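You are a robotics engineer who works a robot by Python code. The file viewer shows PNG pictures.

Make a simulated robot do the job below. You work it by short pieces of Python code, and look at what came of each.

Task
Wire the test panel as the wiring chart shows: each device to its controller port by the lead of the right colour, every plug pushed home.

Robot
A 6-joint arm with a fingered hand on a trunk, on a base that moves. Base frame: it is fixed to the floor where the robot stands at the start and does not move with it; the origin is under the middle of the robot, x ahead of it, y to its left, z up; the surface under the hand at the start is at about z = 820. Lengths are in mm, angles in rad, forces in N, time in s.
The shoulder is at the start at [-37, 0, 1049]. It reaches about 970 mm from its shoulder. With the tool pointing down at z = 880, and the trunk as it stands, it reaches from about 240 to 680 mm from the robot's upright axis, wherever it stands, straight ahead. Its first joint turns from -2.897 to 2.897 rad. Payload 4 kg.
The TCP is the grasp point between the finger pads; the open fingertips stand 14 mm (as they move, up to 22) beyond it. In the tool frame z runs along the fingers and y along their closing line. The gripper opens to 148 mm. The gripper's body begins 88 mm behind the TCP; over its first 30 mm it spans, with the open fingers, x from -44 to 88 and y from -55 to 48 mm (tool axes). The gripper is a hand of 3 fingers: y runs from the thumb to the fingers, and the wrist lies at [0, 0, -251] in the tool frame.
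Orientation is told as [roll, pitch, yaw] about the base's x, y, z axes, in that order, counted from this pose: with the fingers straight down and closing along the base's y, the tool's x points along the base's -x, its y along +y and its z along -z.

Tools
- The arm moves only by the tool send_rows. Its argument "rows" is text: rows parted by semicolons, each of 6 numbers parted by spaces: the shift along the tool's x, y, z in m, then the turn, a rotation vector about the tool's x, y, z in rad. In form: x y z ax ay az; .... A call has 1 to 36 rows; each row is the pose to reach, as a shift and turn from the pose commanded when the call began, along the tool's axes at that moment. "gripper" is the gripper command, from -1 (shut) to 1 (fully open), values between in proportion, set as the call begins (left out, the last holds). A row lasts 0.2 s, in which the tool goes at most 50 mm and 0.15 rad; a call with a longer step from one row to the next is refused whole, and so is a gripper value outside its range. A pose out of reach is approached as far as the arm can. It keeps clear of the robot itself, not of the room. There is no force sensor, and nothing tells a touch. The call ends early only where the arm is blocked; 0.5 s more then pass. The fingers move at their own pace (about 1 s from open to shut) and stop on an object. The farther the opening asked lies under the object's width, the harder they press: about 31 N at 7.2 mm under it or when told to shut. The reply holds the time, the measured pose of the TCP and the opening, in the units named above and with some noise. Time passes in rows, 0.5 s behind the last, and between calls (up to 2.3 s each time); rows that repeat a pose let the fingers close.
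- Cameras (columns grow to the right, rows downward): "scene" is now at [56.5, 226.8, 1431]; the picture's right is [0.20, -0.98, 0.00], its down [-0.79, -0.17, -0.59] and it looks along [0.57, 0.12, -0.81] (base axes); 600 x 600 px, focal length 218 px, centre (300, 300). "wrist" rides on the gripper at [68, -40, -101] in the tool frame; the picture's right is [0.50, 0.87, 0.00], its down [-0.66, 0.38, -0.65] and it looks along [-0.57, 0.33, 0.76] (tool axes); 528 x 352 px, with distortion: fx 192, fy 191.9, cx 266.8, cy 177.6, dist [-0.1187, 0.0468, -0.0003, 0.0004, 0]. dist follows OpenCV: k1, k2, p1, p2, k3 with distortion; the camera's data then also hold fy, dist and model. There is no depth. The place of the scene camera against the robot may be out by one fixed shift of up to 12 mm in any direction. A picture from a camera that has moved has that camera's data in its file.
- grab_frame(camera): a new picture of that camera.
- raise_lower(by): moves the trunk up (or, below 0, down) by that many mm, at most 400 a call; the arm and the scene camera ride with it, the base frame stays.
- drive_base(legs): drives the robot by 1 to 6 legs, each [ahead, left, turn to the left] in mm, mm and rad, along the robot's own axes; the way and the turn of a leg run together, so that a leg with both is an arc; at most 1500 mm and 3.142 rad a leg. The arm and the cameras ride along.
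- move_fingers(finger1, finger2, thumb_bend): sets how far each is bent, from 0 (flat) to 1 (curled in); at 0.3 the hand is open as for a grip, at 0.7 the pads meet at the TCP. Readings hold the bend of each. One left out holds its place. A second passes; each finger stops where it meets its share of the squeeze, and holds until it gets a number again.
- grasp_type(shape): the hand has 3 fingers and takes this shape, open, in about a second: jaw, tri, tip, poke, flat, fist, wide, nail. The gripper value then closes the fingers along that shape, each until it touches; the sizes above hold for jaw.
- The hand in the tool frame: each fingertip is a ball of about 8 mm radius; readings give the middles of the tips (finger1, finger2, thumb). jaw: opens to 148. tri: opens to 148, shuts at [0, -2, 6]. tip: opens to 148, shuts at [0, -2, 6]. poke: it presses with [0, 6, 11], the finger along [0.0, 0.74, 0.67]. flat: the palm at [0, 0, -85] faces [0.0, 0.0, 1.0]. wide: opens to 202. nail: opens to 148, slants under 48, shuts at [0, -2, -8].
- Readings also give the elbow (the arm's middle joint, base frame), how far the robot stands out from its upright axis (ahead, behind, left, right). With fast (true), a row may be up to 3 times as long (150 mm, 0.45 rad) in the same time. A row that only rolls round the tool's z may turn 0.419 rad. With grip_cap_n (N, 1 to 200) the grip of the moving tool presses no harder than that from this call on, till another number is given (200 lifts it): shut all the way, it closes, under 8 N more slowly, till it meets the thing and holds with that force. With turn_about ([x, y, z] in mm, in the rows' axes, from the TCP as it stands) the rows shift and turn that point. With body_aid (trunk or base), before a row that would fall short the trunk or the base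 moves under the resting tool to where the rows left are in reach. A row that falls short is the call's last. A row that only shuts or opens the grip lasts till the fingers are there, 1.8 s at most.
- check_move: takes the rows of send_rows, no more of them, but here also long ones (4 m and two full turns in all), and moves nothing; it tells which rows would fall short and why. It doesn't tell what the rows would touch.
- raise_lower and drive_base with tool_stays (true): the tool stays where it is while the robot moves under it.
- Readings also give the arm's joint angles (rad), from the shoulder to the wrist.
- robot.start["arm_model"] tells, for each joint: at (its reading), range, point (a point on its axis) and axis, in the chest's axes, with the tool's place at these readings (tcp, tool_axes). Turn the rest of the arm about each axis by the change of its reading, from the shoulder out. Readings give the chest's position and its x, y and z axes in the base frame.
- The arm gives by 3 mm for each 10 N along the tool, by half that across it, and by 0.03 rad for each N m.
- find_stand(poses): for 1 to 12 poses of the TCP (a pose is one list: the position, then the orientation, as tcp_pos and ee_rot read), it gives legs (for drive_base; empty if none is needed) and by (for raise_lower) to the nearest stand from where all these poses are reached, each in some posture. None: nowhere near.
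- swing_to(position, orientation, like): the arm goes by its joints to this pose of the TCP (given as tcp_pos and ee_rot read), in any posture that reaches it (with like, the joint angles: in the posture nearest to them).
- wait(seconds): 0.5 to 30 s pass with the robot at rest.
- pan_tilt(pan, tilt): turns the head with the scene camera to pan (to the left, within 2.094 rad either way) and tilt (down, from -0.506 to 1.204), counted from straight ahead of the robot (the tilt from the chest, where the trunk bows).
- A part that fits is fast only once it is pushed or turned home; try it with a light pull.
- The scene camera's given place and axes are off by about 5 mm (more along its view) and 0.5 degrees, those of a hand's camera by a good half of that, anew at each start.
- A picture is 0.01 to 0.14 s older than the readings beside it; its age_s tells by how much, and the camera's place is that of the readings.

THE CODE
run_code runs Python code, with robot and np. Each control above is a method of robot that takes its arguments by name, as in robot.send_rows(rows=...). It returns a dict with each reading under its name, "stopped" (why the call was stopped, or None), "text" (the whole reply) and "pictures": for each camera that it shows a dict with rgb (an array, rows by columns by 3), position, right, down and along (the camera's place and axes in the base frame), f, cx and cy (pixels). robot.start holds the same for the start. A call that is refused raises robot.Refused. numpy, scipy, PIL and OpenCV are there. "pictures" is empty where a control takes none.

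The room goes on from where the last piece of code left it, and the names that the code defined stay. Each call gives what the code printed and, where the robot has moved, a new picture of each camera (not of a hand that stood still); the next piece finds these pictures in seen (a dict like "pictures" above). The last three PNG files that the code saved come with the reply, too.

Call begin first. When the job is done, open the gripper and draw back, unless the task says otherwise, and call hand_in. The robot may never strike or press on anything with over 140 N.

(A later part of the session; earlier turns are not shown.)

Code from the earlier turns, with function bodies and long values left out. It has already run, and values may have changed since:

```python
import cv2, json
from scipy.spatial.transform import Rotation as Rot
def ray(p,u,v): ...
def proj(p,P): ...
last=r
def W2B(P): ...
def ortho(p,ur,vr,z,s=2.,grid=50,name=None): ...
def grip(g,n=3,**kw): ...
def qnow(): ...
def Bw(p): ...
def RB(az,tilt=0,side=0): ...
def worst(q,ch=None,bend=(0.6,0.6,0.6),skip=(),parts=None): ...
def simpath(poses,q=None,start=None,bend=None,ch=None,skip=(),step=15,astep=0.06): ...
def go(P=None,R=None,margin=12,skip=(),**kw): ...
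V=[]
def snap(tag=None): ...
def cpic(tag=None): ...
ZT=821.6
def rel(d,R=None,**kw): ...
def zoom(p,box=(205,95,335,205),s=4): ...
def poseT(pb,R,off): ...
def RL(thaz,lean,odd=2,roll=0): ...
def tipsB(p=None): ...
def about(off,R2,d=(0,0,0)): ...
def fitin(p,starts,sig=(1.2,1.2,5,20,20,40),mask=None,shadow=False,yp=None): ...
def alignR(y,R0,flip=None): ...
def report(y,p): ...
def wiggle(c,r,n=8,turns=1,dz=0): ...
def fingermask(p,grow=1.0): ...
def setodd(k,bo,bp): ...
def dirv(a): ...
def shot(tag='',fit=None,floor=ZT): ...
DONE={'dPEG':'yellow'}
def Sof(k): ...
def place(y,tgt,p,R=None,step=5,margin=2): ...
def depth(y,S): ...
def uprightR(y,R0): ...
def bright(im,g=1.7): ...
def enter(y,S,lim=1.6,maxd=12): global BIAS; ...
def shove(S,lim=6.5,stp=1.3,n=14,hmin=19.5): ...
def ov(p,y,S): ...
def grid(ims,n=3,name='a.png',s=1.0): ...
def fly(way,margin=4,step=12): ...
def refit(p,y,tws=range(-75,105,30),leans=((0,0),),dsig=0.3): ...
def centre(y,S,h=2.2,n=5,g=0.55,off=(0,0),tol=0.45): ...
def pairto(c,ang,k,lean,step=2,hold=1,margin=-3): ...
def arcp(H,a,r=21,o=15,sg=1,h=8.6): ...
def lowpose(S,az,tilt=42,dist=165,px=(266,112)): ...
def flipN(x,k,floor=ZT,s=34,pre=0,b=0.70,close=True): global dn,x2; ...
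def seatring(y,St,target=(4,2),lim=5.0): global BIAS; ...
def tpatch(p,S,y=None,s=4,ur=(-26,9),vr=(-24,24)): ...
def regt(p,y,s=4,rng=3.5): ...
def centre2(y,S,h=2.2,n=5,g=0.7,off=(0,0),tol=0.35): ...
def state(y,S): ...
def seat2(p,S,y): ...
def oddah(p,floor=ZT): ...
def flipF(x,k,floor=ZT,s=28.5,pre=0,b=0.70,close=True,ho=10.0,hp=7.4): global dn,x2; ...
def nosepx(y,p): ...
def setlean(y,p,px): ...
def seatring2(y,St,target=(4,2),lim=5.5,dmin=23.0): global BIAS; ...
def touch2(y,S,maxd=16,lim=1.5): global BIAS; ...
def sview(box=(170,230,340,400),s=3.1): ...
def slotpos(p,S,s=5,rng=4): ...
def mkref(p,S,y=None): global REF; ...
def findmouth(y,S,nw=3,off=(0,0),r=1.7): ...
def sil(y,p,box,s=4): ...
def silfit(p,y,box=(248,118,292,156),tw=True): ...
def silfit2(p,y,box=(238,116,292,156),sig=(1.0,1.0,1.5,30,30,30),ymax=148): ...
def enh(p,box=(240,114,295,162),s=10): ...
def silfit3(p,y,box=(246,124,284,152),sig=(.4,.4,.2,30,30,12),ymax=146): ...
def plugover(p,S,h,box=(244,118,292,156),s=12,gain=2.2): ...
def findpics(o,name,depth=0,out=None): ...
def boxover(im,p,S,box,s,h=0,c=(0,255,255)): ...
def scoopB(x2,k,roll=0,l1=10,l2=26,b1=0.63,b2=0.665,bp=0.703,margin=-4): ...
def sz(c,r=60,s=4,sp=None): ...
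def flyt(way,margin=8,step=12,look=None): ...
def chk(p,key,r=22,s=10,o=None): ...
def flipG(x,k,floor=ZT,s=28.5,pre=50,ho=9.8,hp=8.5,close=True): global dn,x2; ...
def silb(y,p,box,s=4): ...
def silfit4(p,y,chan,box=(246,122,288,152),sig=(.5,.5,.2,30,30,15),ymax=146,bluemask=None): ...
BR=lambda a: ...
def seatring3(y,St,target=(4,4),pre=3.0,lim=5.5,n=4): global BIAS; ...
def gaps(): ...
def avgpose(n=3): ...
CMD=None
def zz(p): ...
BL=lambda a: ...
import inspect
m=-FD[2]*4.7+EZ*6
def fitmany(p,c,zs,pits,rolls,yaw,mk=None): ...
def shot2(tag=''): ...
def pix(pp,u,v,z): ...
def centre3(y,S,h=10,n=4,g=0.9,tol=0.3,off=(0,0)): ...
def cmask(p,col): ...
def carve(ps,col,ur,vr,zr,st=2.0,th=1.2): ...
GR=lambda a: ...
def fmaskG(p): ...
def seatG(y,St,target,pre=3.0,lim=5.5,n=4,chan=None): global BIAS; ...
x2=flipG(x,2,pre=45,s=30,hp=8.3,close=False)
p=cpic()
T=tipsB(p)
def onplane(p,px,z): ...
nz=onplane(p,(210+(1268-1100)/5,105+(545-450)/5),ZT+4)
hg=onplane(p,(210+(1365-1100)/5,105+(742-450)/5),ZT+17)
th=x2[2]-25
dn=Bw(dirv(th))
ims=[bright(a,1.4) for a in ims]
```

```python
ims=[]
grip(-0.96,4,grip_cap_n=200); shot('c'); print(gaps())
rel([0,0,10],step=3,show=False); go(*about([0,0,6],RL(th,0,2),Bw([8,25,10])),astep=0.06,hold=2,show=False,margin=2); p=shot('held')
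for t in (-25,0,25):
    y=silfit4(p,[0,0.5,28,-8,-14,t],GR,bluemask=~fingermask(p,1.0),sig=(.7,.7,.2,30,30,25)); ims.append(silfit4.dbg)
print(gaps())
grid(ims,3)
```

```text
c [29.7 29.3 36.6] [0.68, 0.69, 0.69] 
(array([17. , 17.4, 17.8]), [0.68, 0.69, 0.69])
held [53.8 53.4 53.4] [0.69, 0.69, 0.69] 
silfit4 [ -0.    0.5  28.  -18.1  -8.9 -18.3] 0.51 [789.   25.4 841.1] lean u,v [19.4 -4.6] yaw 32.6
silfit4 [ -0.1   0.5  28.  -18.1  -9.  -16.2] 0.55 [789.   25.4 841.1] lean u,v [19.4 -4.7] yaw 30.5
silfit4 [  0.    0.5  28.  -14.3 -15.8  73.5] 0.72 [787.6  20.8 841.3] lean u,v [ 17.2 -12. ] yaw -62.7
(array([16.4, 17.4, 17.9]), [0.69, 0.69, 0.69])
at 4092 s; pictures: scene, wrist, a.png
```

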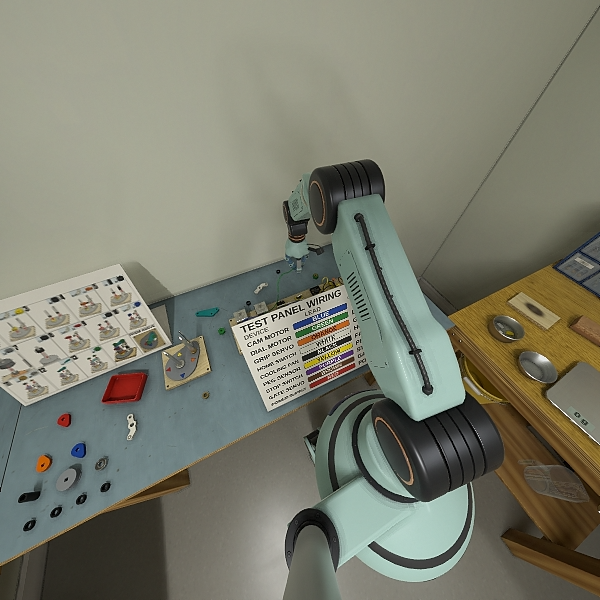

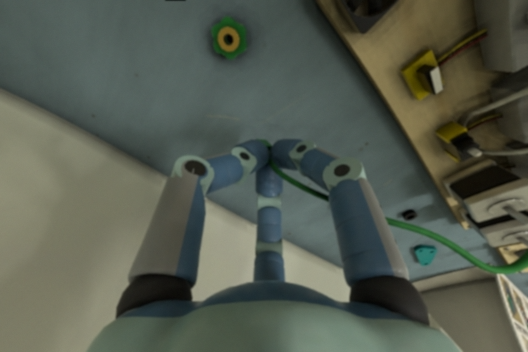

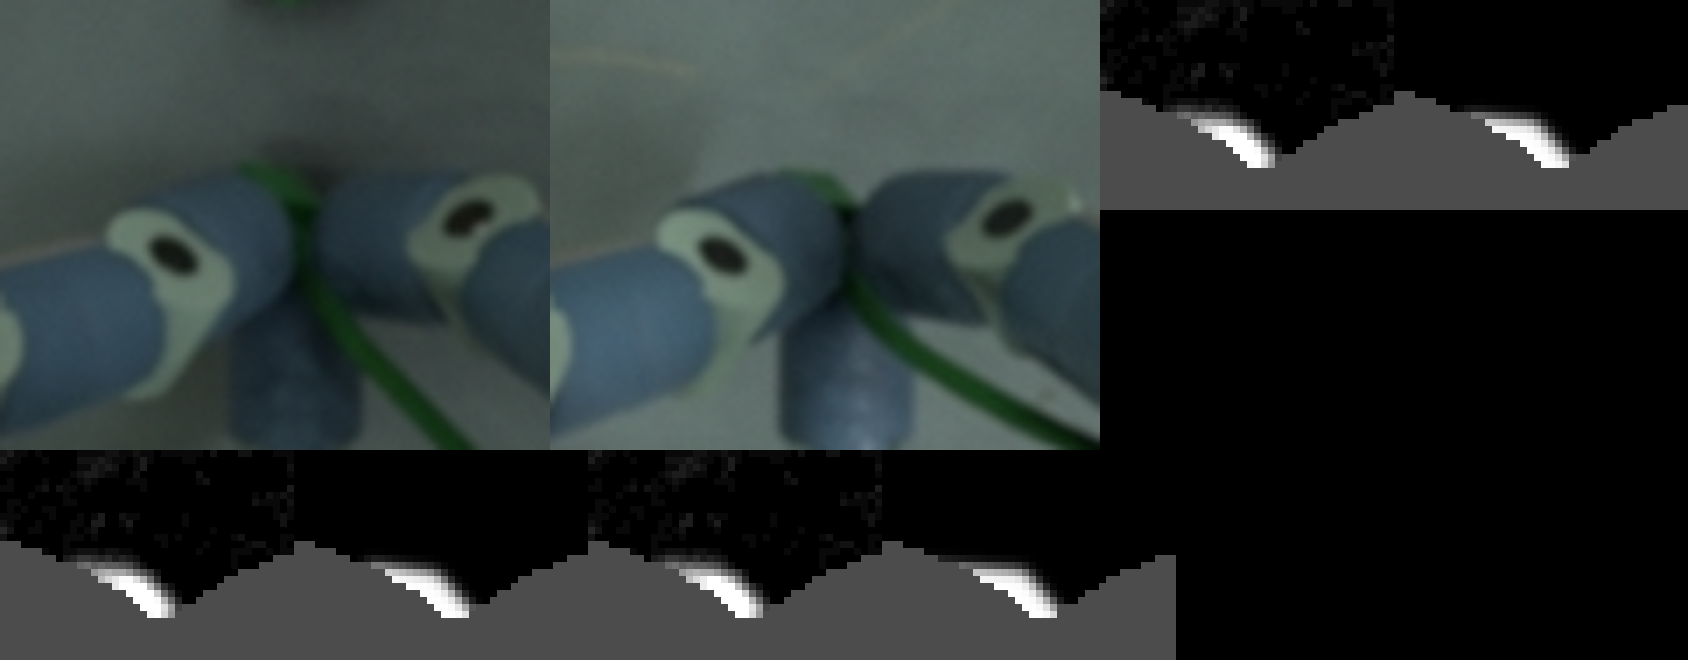

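```python
ims=[]
y=np.array([0,0.5,28,-18.1,-9,-17.]); St=np.array([746,55,ZT])
go(CMD[0]+Bw([-25,25,0]),step=6,show=False)
out,p=seatG(y,St,(8,7),pre=3.0,lim=6.0); print(gaps())
for z in out[:2]: ov(p,z,St)
grid(ims,3)
```

```text
[(-0.8, -1.8), (-1.6, -1.2), (-1.5, 0.3), (-1.7, 1.5), (-2.2, 2.4), (-3.2, 2.8), (-3.0, 4.4)]
[(-2.1, 3.7), (-4.1, 2.9), (-4.3, 4.0), (-4.6, 5.0), (-4.4, 6.6)]
silfit4 [ -0.1   0.4  23.6  -4.6  -3.5 -24.5] 0.86 [754.   50.8 829.6] lean u,v [14.3 -7.7] yaw 37.3
silfit4 [ -0.2   0.3  23.6  -4.4  -3.4 -24.4] 0.84 [754.   50.8 829.6] lean u,v [14.1 -7.7] yaw 37.2
silfit4 [ -0.1   0.3  23.6  -4.5  -3.4 -24.6] 0.87 [754.   50.8 829.5] lean u,v [14.2 -7.6] yaw 37.4
(array([18. , 18.9, 15.9]), [0.7, 0.68, 0.69])
at 4113 s; pictures: scene, wrist, a.png
```

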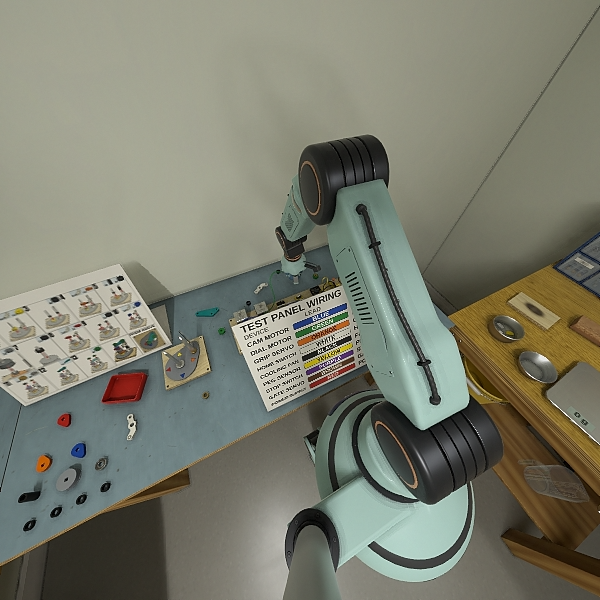

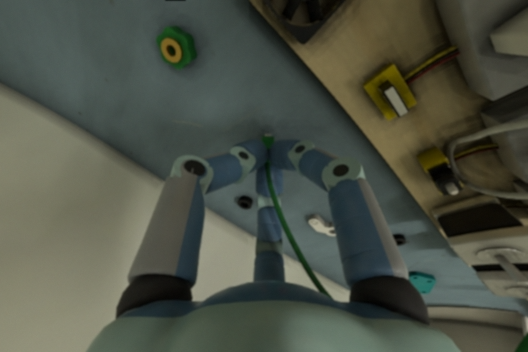

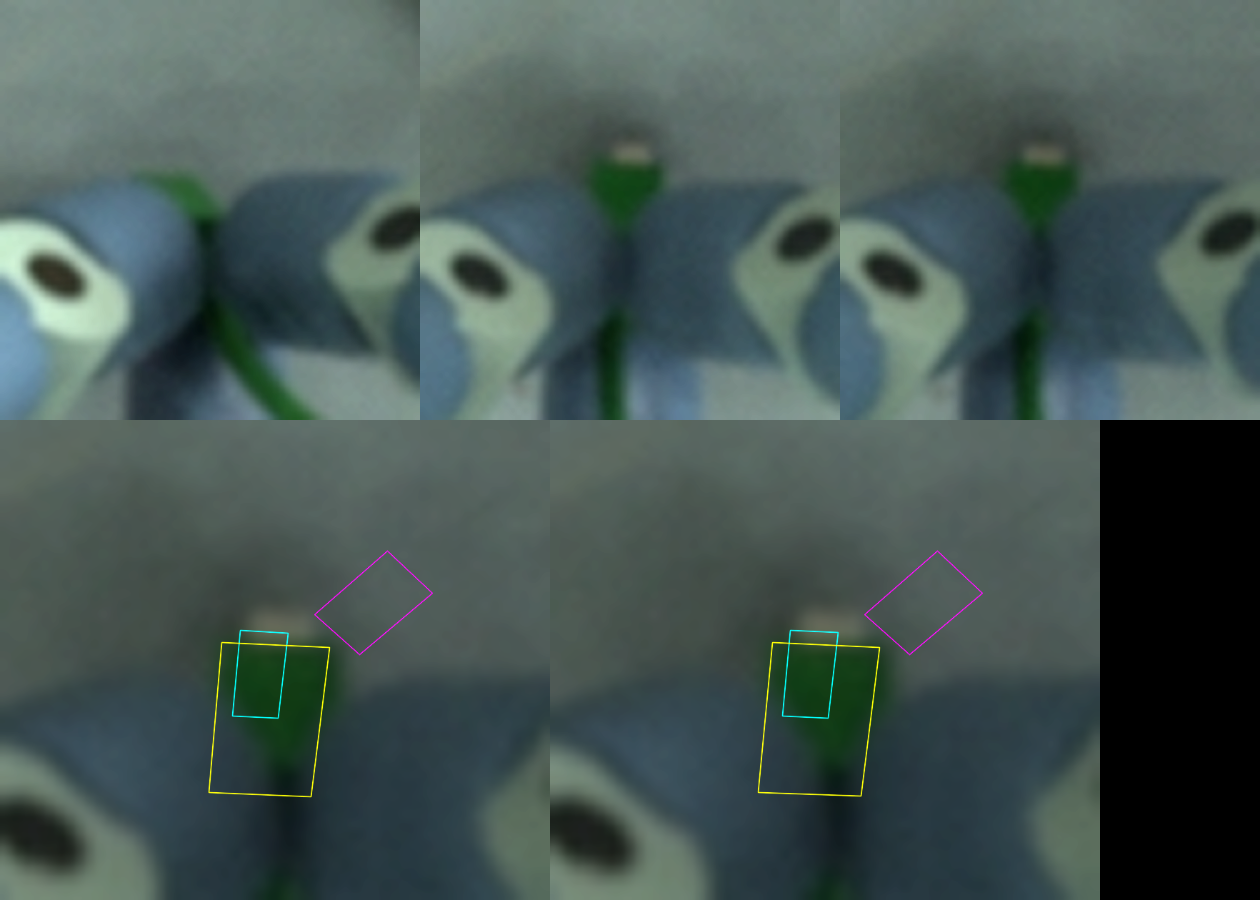

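```python
ims=[]
y,e,im,al=fitin(p,[(cx,cy,d_,lx,ly,-26) for cx,cy in ((0,0),(-2,1)) for d_ in (21.5,23.5) for lx,ly in ((0,-3),(5,-4))],mask=fmaskG(p),sig=(2.5,2.5,1.5,15,15,10))
for a in al[:5]: print(a)
ims.append(cv2.resize(im[:,:im.shape[1]//2],(420,420)))
p=place(y,St+[0,0,5],p,uprightR(y,CMD[1])); y=touch2(y,St); p=cpic()
y,e,im,al=fitin(p,[y+[cx,cy,0,-2*cx,-2*cy,0] for cx,cy in ((0,0),(-1.5,1),(1.5,-1))],mask=fmaskG(p),sig=(2.5,2.5,0.2,15,15,10))
for a in al[:5]: print(a)
print(report(y,p),gaps()); ims.append(cv2.resize(im[:,:im.shape[1]//2],(420,420))); ov(p,y,St)
grid(ims,3)
```

```text
(np.float64(3.6), [-0.3, -0.9, 23.4, -2.0, 0.4, -26.4])
(np.float64(3.7), [-0.2, -0.7, 23.2, -2.0, -0.1, -27.0])
(np.float64(3.7), [0.3, -1.0, 22.0, -1.9, -0.3, -27.6])
(np.float64(3.7), [0.6, -0.9, 21.6, -2.2, -0.5, -28.4])
(np.float64(3.8), [-0.9, 0.8, 23.9, -0.6, -2.4, -29.9])
touch [(np.float64(4.0), np.float64(0.3)), (np.float64(2.4), np.float64(0.1)), (np.float64(0.1), np.float64(-0.7)), (np.float64(-0.1), np.float64(0.5)), (np.float64(-0.3), np.float64(1.7))] d 23.5
(np.float64(3.4), [-1.4, -0.7, 23.5, -1.3, -1.7, -29.1])
(np.float64(3.4), [-0.8, -1.0, 23.5, -3.0, -1.2, -28.7])
(np.float64(6.3), [2.9, -2.7, 23.5, -14.7, 4.4, -30.1])
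(array([747.8,  54.1, 827.1]), 'lean u,v', array([ 0.1, -2.1]), 'yaw', np.float64(41.1)) (array([17.2, 18.4, 15.9]), [0.69, 0.68, 0.69])
at 4120 s; pictures: scene, wrist, a.png
```

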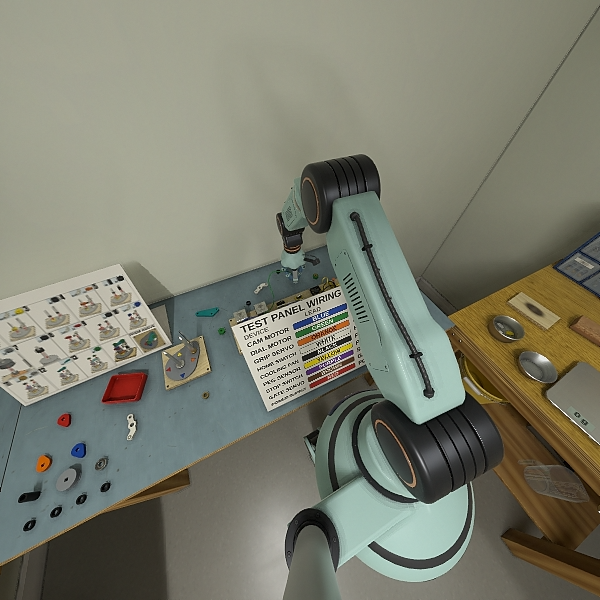

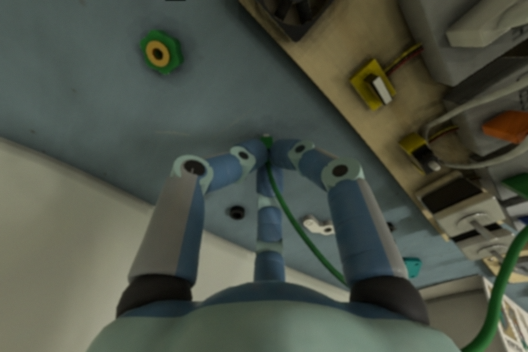

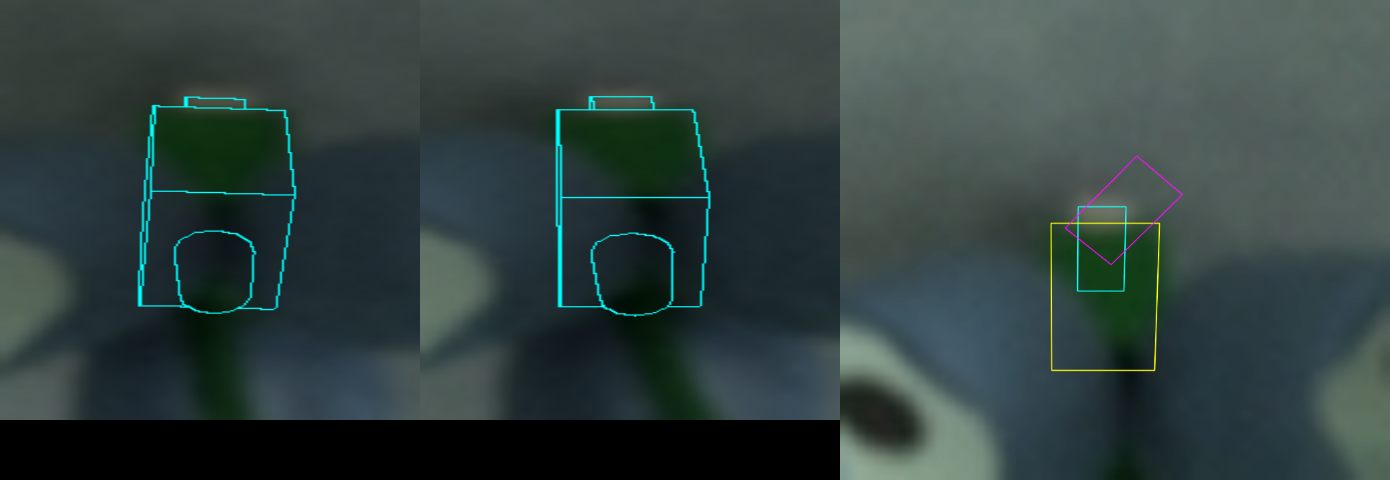

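```python
ims=[]; y=np.array([-1.2,-0.8,23.5,-2,-1.5,-29.]); S=Sof('cDIAL')
way=[((745,65,920),30,0),((710,95,985),15,-8),((640,118,985),2,-15),((596,121,960),-2,-17)]
q=None;st_=None
for c,az,t in way+[((590,121,925),-2,-14),((586,121,898),-2,-6),((574,121,886),-2,-1)]:
    R=RB(az,t); P=poseT(np.array(c,float),R,[0,0,6]); s=simpath([(P,R)],q=q,start=st_); q=s['q']; st_=(P,R); print(c,s['ok'],s['clear'])
p=flyt(way,step=10)
grid(ims,2)
```

```text
(745, 65, 920) True (42.5, 'table', 'tip')
(710, 95, 985) True (86.0, 'sw1', 'finger')
(640, 118, 985) True (83.3, 'chart', 'cam')
(596, 121, 960) True (38.0, 'chart', 'cam')
(590, 121, 925) True (22.2, 'chart', 'cam')
(586, 121, 898) True (20.0, 'chart', 'cam')
(574, 121, 886) True (9.7, 'chart', 'cam')
at 4128 s; pictures: scene, wrist, a.png
```

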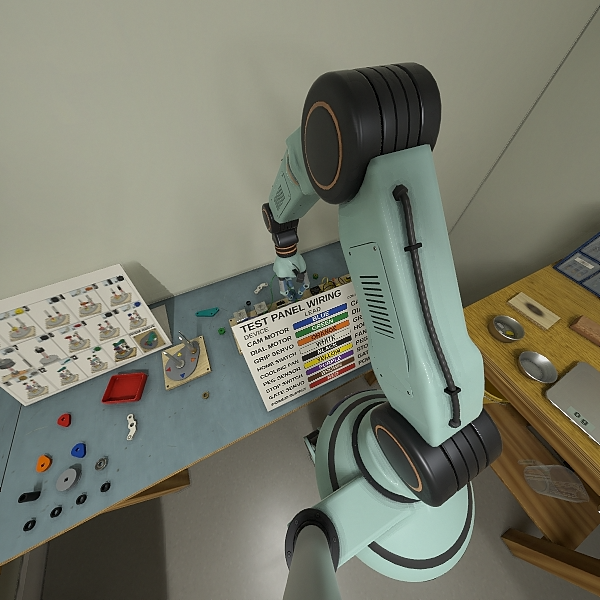

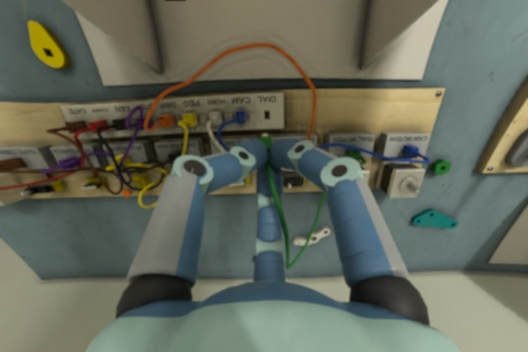

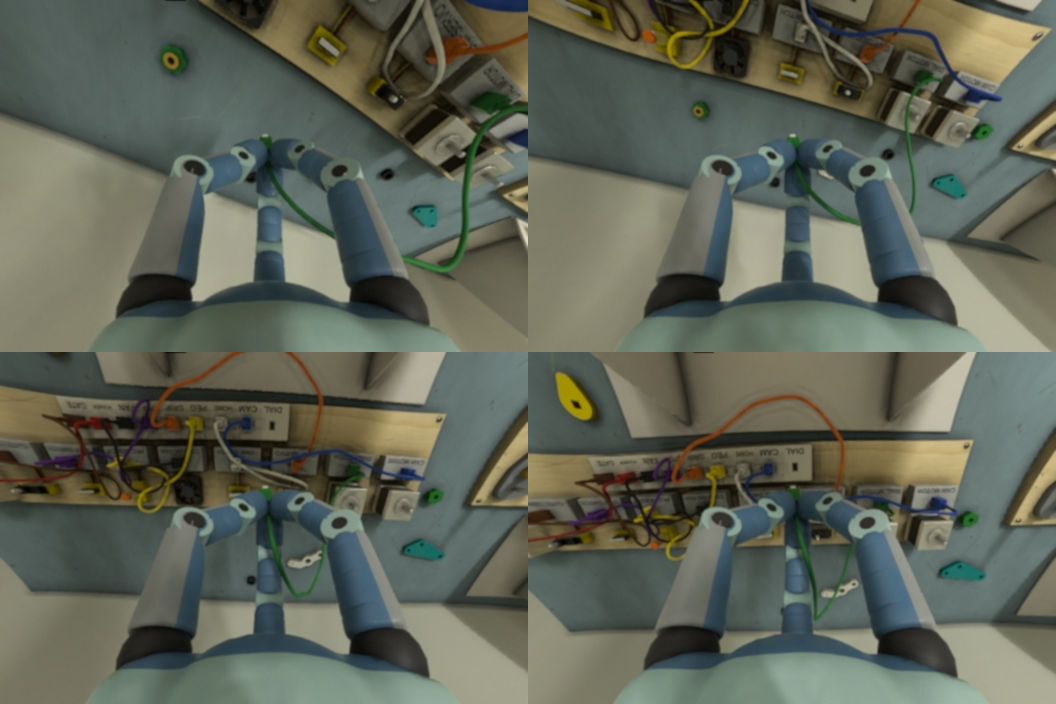

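```python
ims=[]
p=flyt([((588,121,925),-2,-14),((585,121,898),-2,-6)],step=6)
def fitG(p,y,osig=1.0):
    y,e,im,al=fitin(p,[y+[0,0,0,a,b,0] for a,b in ((0,0),(-3,-3),(2,2))],yp=y,mask=fmaskG(p),sig=(osig,osig,0.1,10,10,8))
    print('fitG',[a for a in al[:2]],*report(y,p)); ims.append(cv2.resize(im[:,:im.shape[1]//2],(420,420))); return y
y=fitG(p,y); ys=silfit4(p,y,GR,bluemask=~fingermask(p,1.0),sig=(.5,.5,.2,30,30,15))
o,q=slotpos(p,S); print(o,q); ov(p,y,S+o); print(gaps())
grid(ims,2)
```

```text
fitG [(np.float64(4.5), [-1.4, -0.7, 23.5, -2.0, -4.1, -28.4]), (np.float64(4.6), [-1.3, -0.5, 23.5, -2.3, -4.5, -28.4])] [581.  117.9 865.7] lean u,v [-6.5 -4.4] yaw -3.9
silfit4 [ -1.4  -0.7  23.5  -2.1  -2.2 -31.9] 0.94 [581.6 118.7 865.5] lean u,v [-5.4 -2.9] yaw -0.4
[ 0.6 -0.2  0. ] 0.9696958
(array([16.9, 18.4, 16. ]), [0.69, 0.68, 0.69])
at 4131 s; pictures: scene, wrist, a.png
```

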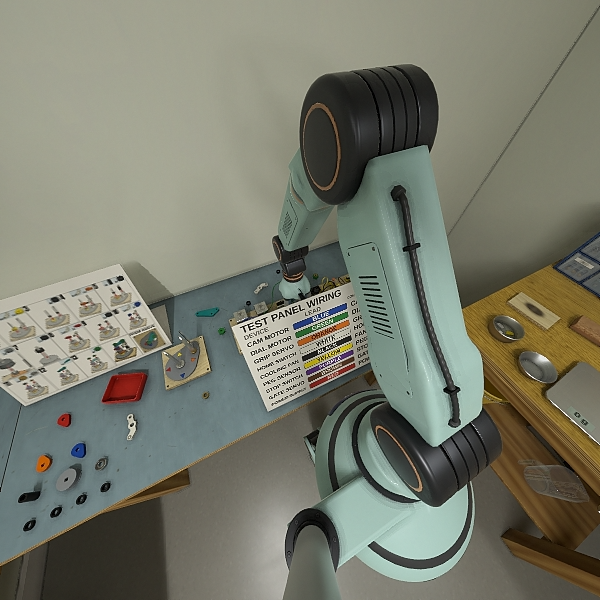

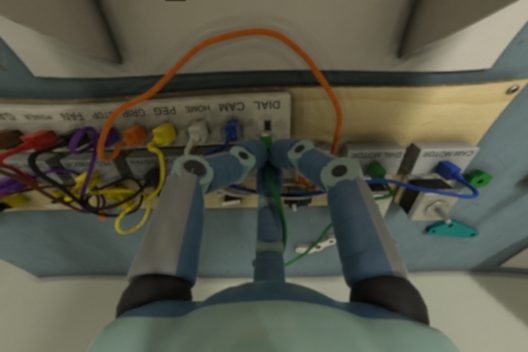

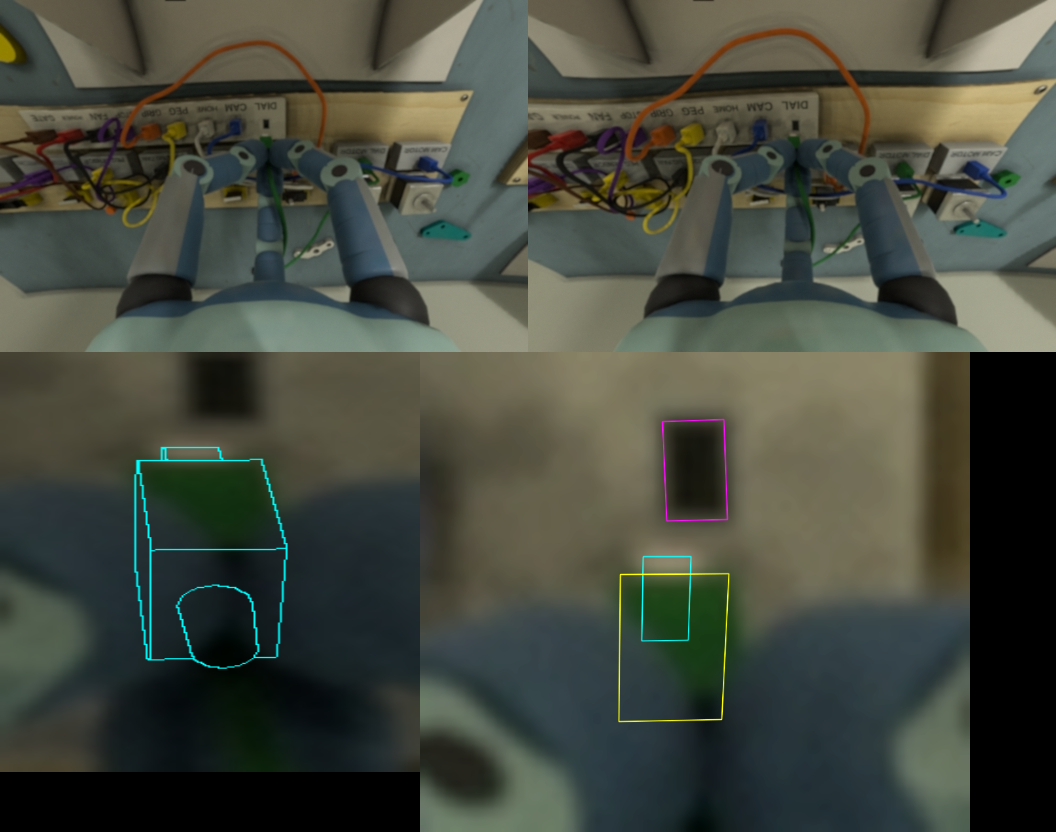

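```python
ims=[]
y=np.array([-1.4,-0.7,23.5,-0.8,-3.0,-30.])
R=alignR(y,CMD[1]); R=Rot.from_rotvec(Bw([0,1,0])*np.radians(2.5)).as_matrix()@R
p=place(y,S+o+[6,0,10],p,R,margin=8); print(report(y,p), worst(qnow(),None,last['bend'],('ctrl','devs')))
o,p,nn=centre3(y,S,h=10,off=(6,0))
go(CMD[0]+Bw([-nn[0],-nn[1],4-nn[2]]),step=2,hold=2,show=False,margin=6); p=cpic(); ov(p,y,S+o)
rel([0,0,-2],step=2,hold=2,show=False); p=cpic(); ov(p,y,S+o); print(worst(qnow(),None,last['bend'],('ctrl','devs')))
n,er,p=enter(y,S,lim=1.6); ov(p,y,S+o)
grid(ims,2)
```

```text
(array([581.9, 120.8, 863.2]), 'lean u,v', array([-2.5,  0.2]), 'yaw', np.float64(-0.2)) (12.6, 'chart', 'cam')
c3 [[5.7, 0.5, 10.3], [5.9, 0.6, 10.3]] [ 2.  -0.4] 0.96
c3 [[5.5, -0.3, 10.2], [5.5, -0.3, 10.1]] [ 1.6 -0. ] 0.96
c3 [[5.6, 0.7, 10.6], [5.6, 0.7, 10.6]] [ 0.8 -0.6] 0.96
c3 [[6.6, 0.1, 9.9], [6.8, 0.1, 9.9]] [ 2.  -0.4] 0.96
(11.5, 'chart', 'cam')
enter [(1.4, 1.2), (-0.6, 0.8), (-3.1, -0.2), (-3.2, 1.2), (-2.7, 3.2)] xy [ 2.5 -1.2]
at 4140 s; pictures: scene, wrist, a.png
```

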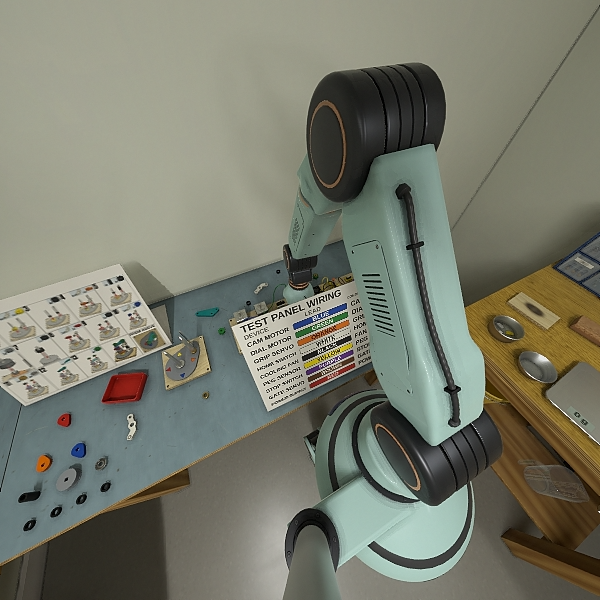

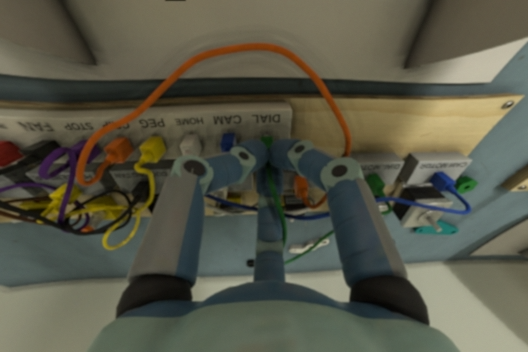

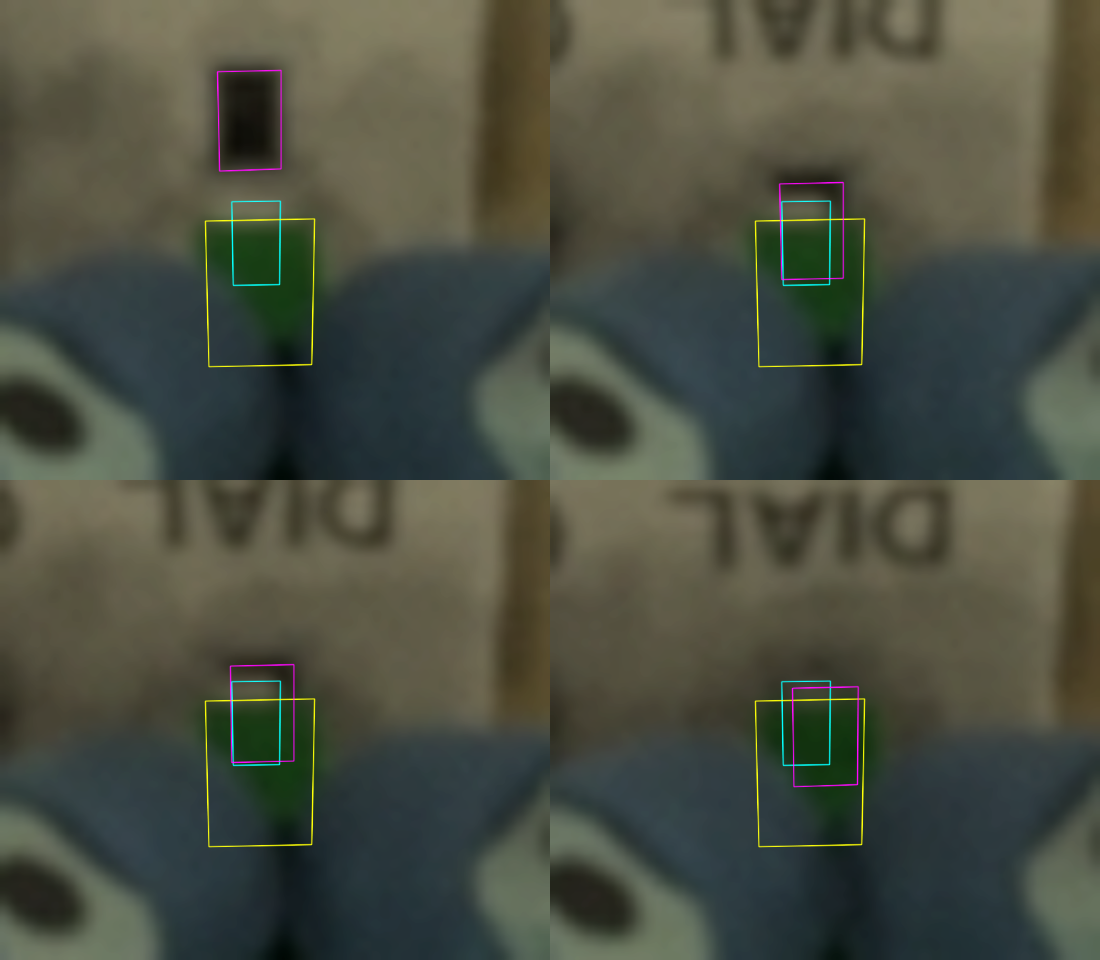

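```python
ims=[]
wiggle((0,0.2),0.8,n=6,dz=0.3); n,er,p=depth(y,S); print(np.round(n,1),np.round(er,1)); ov(p,y,S+o)
if n[2]<-2.0:
    h,er,p=shove(S,n=16,lim=7.5); print(gaps()); ims.append(plugover(p,S+o,0))
grid(ims,3)
```

```text
[ 1.9 -1.8 -3.2] [ 0.7 -0.9  2.3]
shove [(27.4, 2.6), (26.3, 2.8), (25.9, 3.7), (25.5, 4.6), (22.2, 2.7), (22.1, 3.8), (21.5, 4.5), (21.6, 5.9), (21.9, 7.5)] er [-0.3  0.6  7.5]
(array([17.4, 17.8, 16.1]), [0.69, 0.69, 0.69])
at 4147 s; pictures: scene, wrist, a.png
```

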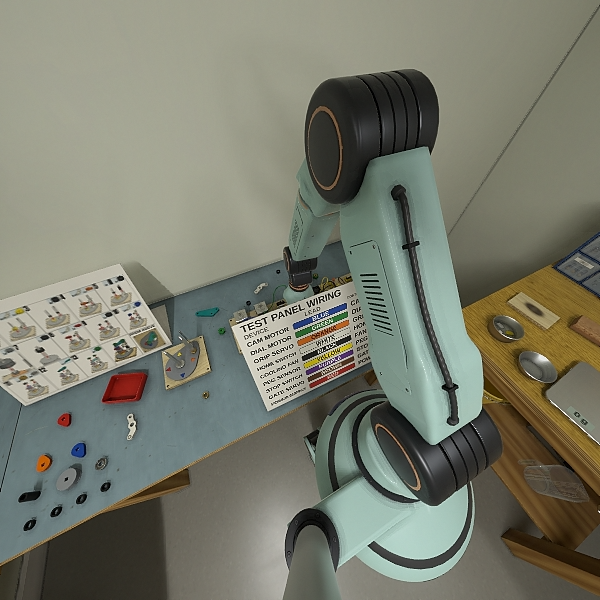

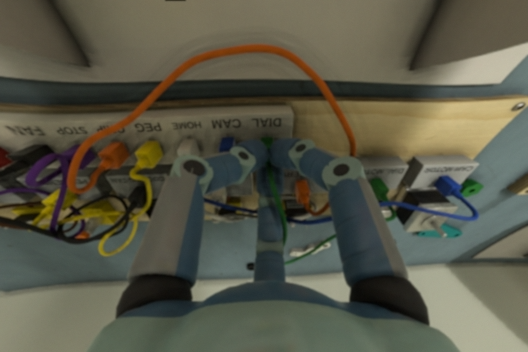

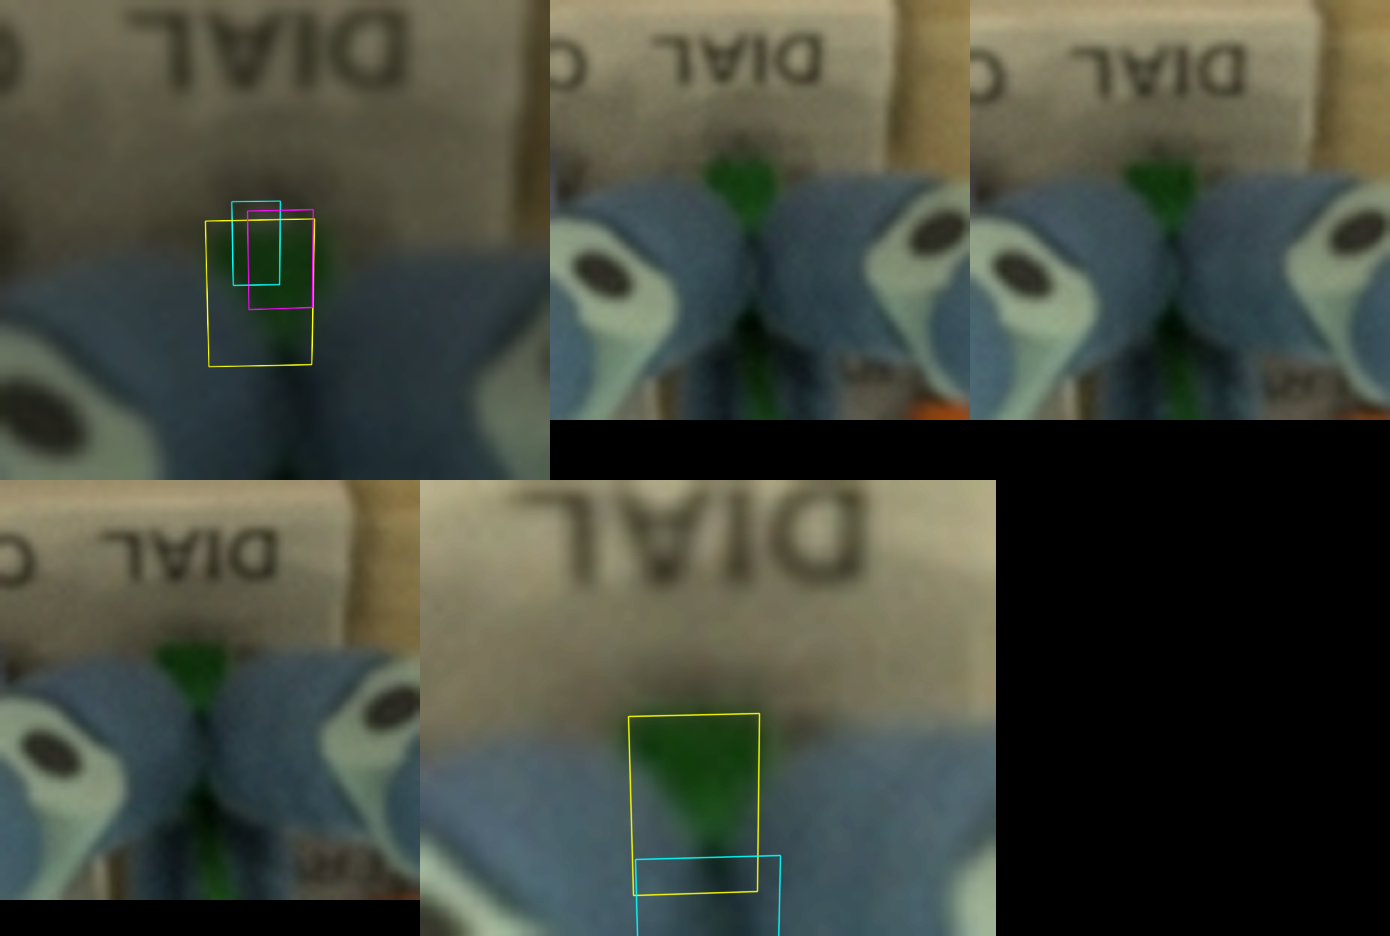

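```python
ims=[]
rel([0,0,7],step=3,show=False); grip(-0.78,3,grip_cap_n=200)
for c,az,t in [((576,121,893),-2,-7),((578,121,920),-2,-15),((582,118,955),-2,-20),((600,112,1010),-2,-20)]:
    R=RB(az,t); go(poseT(np.array(c,float),R,[0,0,6]),R,step=6,astep=0.06,hold=1,show=False,margin=6); p=cpic(); ims.append(p['rgb'].copy())
DONE['cDIAL']='green'; print(len(DONE))
grid(ims,2,s=1.6)
```

```text
18
at 4156 s; pictures: scene, wrist, a.png
```

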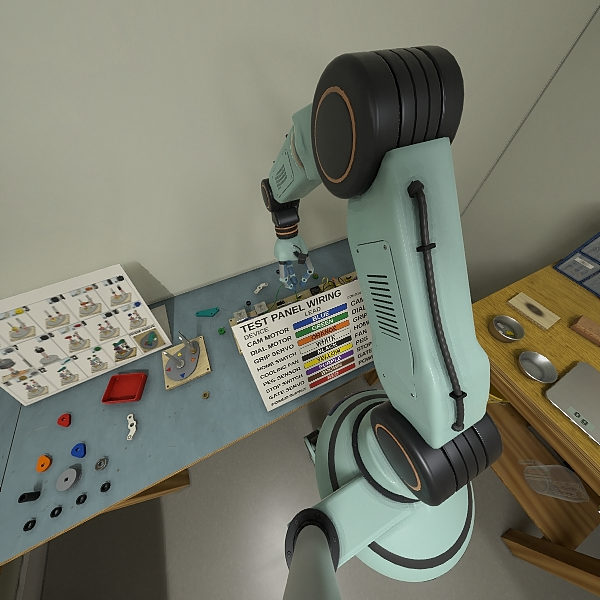

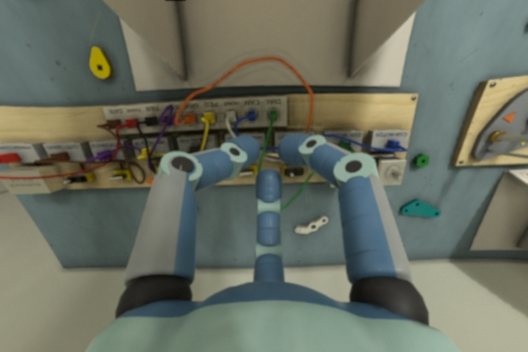

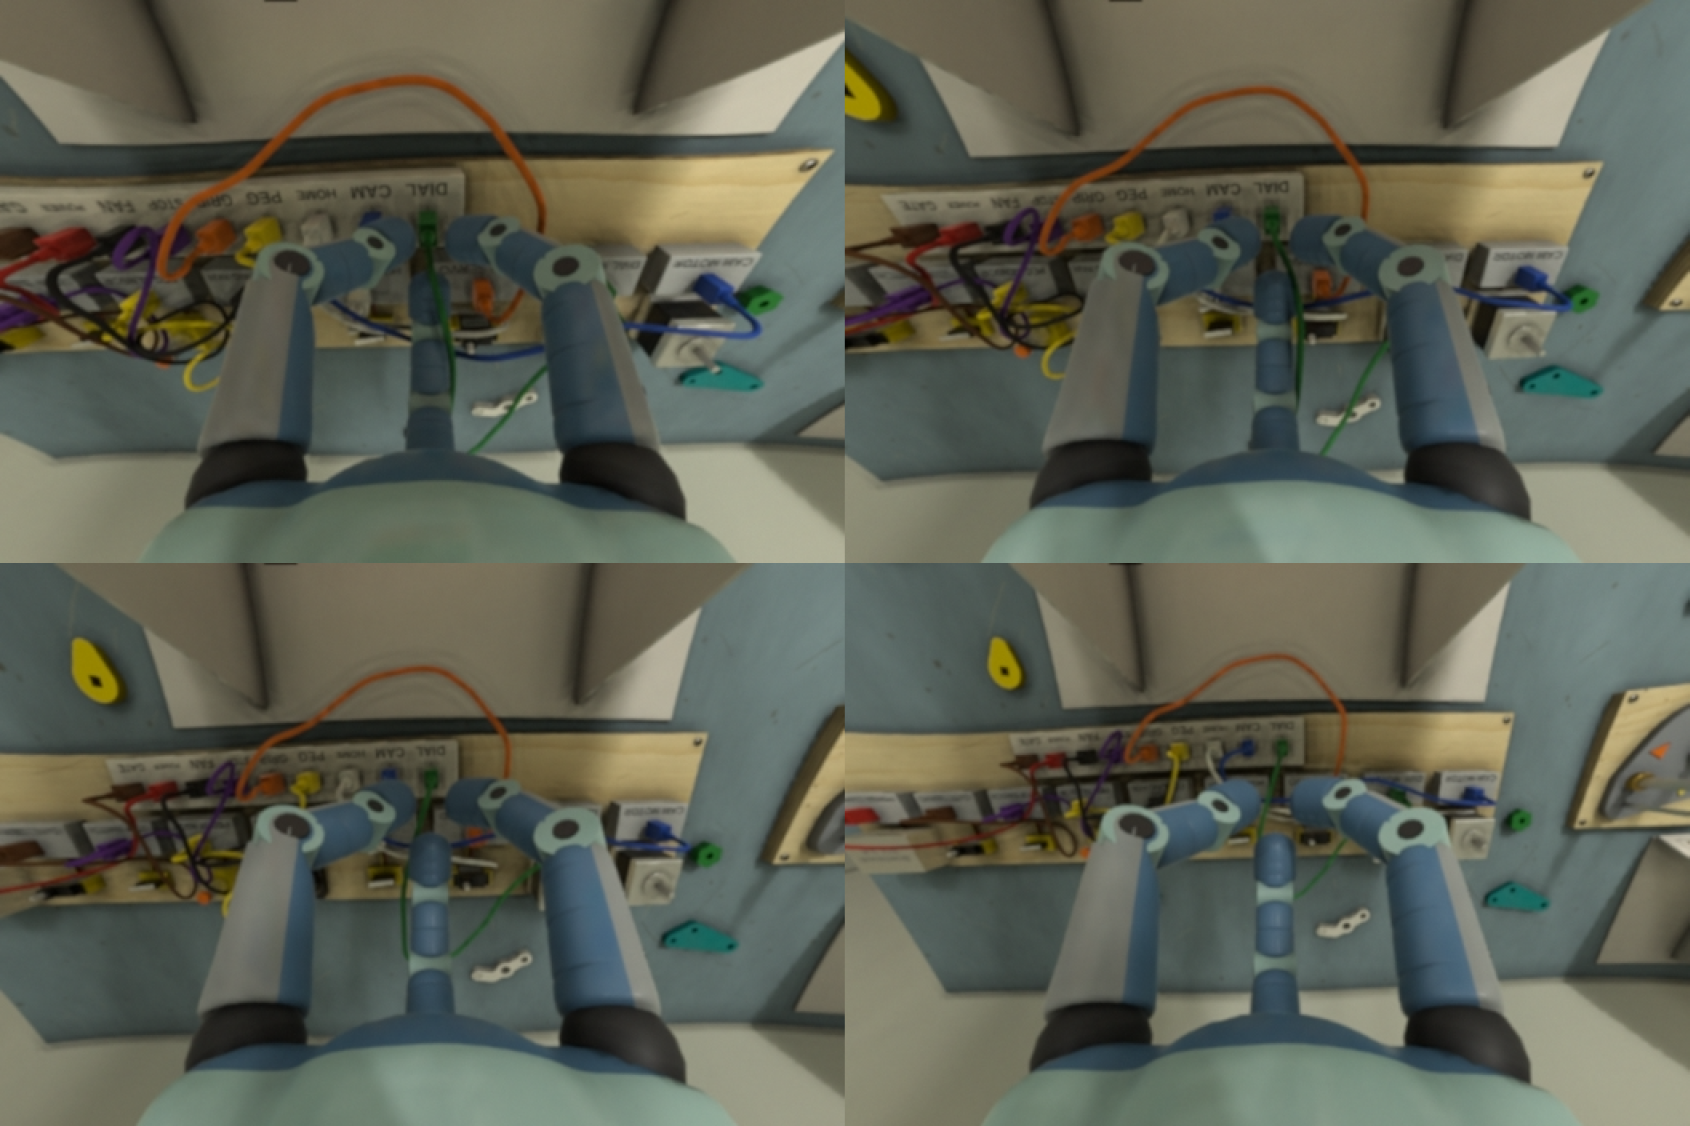

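```python
ims=[]
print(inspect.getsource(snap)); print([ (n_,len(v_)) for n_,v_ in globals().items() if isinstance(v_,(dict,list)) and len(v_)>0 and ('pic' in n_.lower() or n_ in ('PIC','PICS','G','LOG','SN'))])
go(Bw([700,40,1040]),RB(10,0),show=False); grip(0.3,2,grip_cap_n=200)
go(Bw([760,-60,990]),RB(60,0),show=False)
KN=np.array([745,-39,ZT+7]); KV=[]
for az,tl,ds,px in ((85,0,150,(266,70)),(85,40,150,(266,100))):
    P,R,el=lowpose(KN,az,tilt=tl,dist=ds,px=px); s=simpath([(P,R)]); print(az,tl,round(el,1),np.round(W2B(P),0),s['ok'],s['clear'])
    if s['ok'] and s['clear'][0]>8:
        go(P,R,hold=3,show=False,margin=8); p=cpic(); KV.append(p); c=proj(p,Bw(KN)); ims.append(bright(zoom(p,(int(c[0]-28),int(c[1]-28),int(c[0]+28),int(c[1]+28)),9),1.6)); ims.append(p['rgb'].copy())
grid(ims,2)
```

```text
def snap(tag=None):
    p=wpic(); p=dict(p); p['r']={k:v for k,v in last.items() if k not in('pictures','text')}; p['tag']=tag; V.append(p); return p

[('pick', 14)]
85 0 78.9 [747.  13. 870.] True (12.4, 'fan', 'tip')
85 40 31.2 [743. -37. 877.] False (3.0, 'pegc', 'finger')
at 4162 s; pictures: scene, wrist, a.png
```

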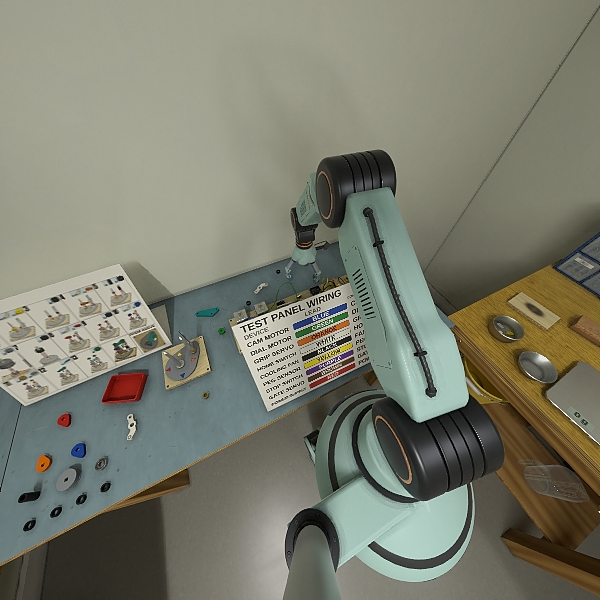

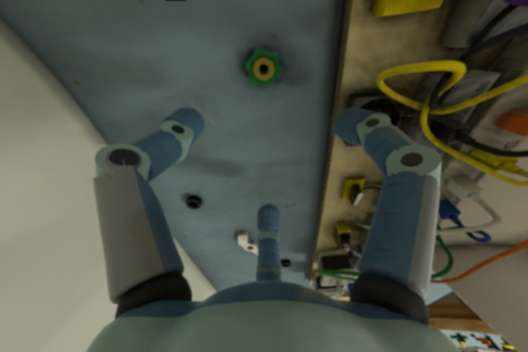

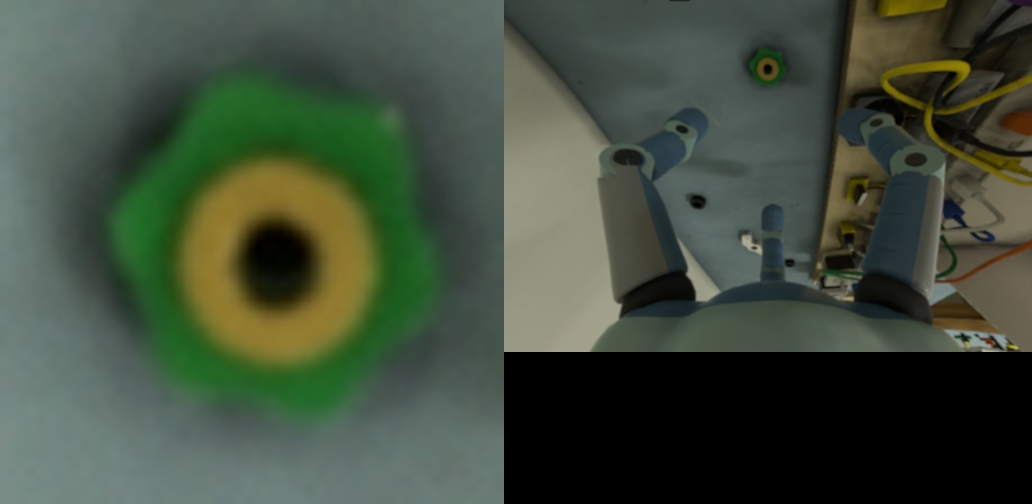

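```python
print(len(V))
C=Bw([756,-57,ZT+7]); idx=[]
for i,q in enumerate(V):
    try:
        d_=C-q['position']; 
        if d_@q['along']<0.5*np.linalg.norm(d_): continue
        c=proj(q,C)
    except Exception as ex: continue
    if 20<c[0]<508 and 20<c[1]<270 and np.linalg.norm(d_)<330: idx.append(i)
print(len(idx))
def gcen(q):
    a=ortho(q,(715,800),(-105,-10),ZT+9,s=2,grid=0).astype(float); m_=(a[...,1]>1.4*a[...,0])&(a[...,1]>1.3*a[...,2])&(a[...,1]>30)
    if m_.sum()<200: return None
    ii,jj=np.nonzero(m_); return 800-ii.mean()/2,-10-jj.mean()/2,m_.sum()
rows=[(i,gcen(V[i])) for i in idx]; rows=[(i,g_) for i,g_ in rows if g_]
lastc=None
for i,g_ in rows:
    if lastc is None or np.hypot(g_[0]-lastc[0],g_[1]-lastc[1])>7: print(i,np.round(g_,0),end='; '); lastc=g_
```

```text
2656
1353
3 [ 768.  -75. 2510.]; 14 [760. -70. 555.]; 15 [ 770.  -69. 2840.]; 78 [776. -84. 237.]; 80 [ 774.  -75. 1127.]; 152 [ 765.  -74. 3131.]; 252 [773. -69. 438.]; 255 [ 765.  -74. 2109.]; 308 [771. -79. 774.]; 318 [ 768.  -71. 2177.]; 319 [773. -77. 881.]; 327 [ 762.  -75. 1103.]; 335 [ 770.  -76. 2297.]; 381 [ 760.  -67. 3163.]; 393 [ 766.  -71. 2765.]; 423 [759. -74. 761.]; 427 [ 763.  -67. 1917.]; 482 [ 765.  -74. 2887.]; 508 [ 765.  -66. 3747.]; 577 [ 768.  -73. 3057.]; 588 [759. -69. 847.]; 590 [ 768.  -69. 2753.]; 601 [775. -72. 976.]; 618 [769. -82. 661.]; 619 [ 766.  -72. 2617.]; 702 [776. -79. 602.]; 704 [ 766.  -76. 2565.]; 764 [768. -68. 591.]; 765 [749. -61. 281.]; 767 [ 756.  -47. 1361.]; 798 [ 748.  -47. 1264.]; 800 [ 753.  -53. 1443.]; 802 [759. -44. 451.]; 806 [ 751.  -49. 1752.]; 808 [ 739.  -36. 1011.]; 810 [748. -35. 994.]; 813 [ 737.  -36. 1102.]; 833 [753. -40. 246.]; 845 [754. -33. 618.]; 857 [748. -30. 389.]; 858 [739. -31. 981.]; 884 [738. -46. 214.]; 885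 [ 735.  -37. 1111.]; 888 [ 746.  -38. 1193.]; 911 [ 738.  -42. 1654.]; 1002 [731. -33. 646.]; 1003 [ 731.  -44. 1333.]; 1037 [738. -38. 956.]; 1039 [ 745.  -37. 1190.]; 1042 [754. -44. 311.]; 1048 [749. -35. 833.]; 1050 [752. -42. 326.]; 1056 [746. -33. 755.]; 1073 [ 730.  -38. 1188.]; 1168 [ 740.  -45. 1207.]; 1321 [ 748.  -44. 1035.]; 1443 [ 740.  -41. 1351.]; 1445 [ 732.  -37. 1082.]; 1509 [ 744.  -46. 1419.]; 1511 [751. -54. 607.]; 1522 [ 744.  -49. 1333.]; 1525 [751. -53. 709.]; 1529 [ 743.  -50. 1325.]; 1580 [751. -47. 633.]; 1589 [ 744.  -49. 1240.]; 1609 [ 739.  -31. 1196.]; 1612 [731. -40. 781.]; 1641 [ 734.  -33. 1548.]; 1652 [732. -40. 738.]; 1681 [743. -30. 853.]; 1682 [ 743.  -40. 1166.]; 1706 [ 740.  -31. 1216.]; 1898 [ 742.  -47. 1113.]; 1904 [734. -43. 216.]; 1905 [751. -50. 633.]; 1907 [ 746.  -55. 1026.]; 1918 [752. -50. 478.]; 1919 [ 742.  -48. 1023.]; 1945 [733. -43. 340.]; 1946 [727. -48. 383.]; 1947 [736. -41. 374.]; 1948 [ 732.  -48. 1660.]; 2099 [ 740.  -36. 1246.]; 2146 [ 752.  -34. 1056.]; 2149 [ 742.  -29. 1584.]; 2200 [ 749.  -29. 1559.]; 2345 [741. -27. 857.]; 2562 [ 748.  -36. 1322.]; 2564 [ 745.  -29. 1964.]; 2568 [ 752.  -31. 1317.]; 2590 [ 743.  -34. 1291.]; 2653 [ 742.  -43. 1088.];
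at 4162 s; pictures: none, as the robot has not moved
```

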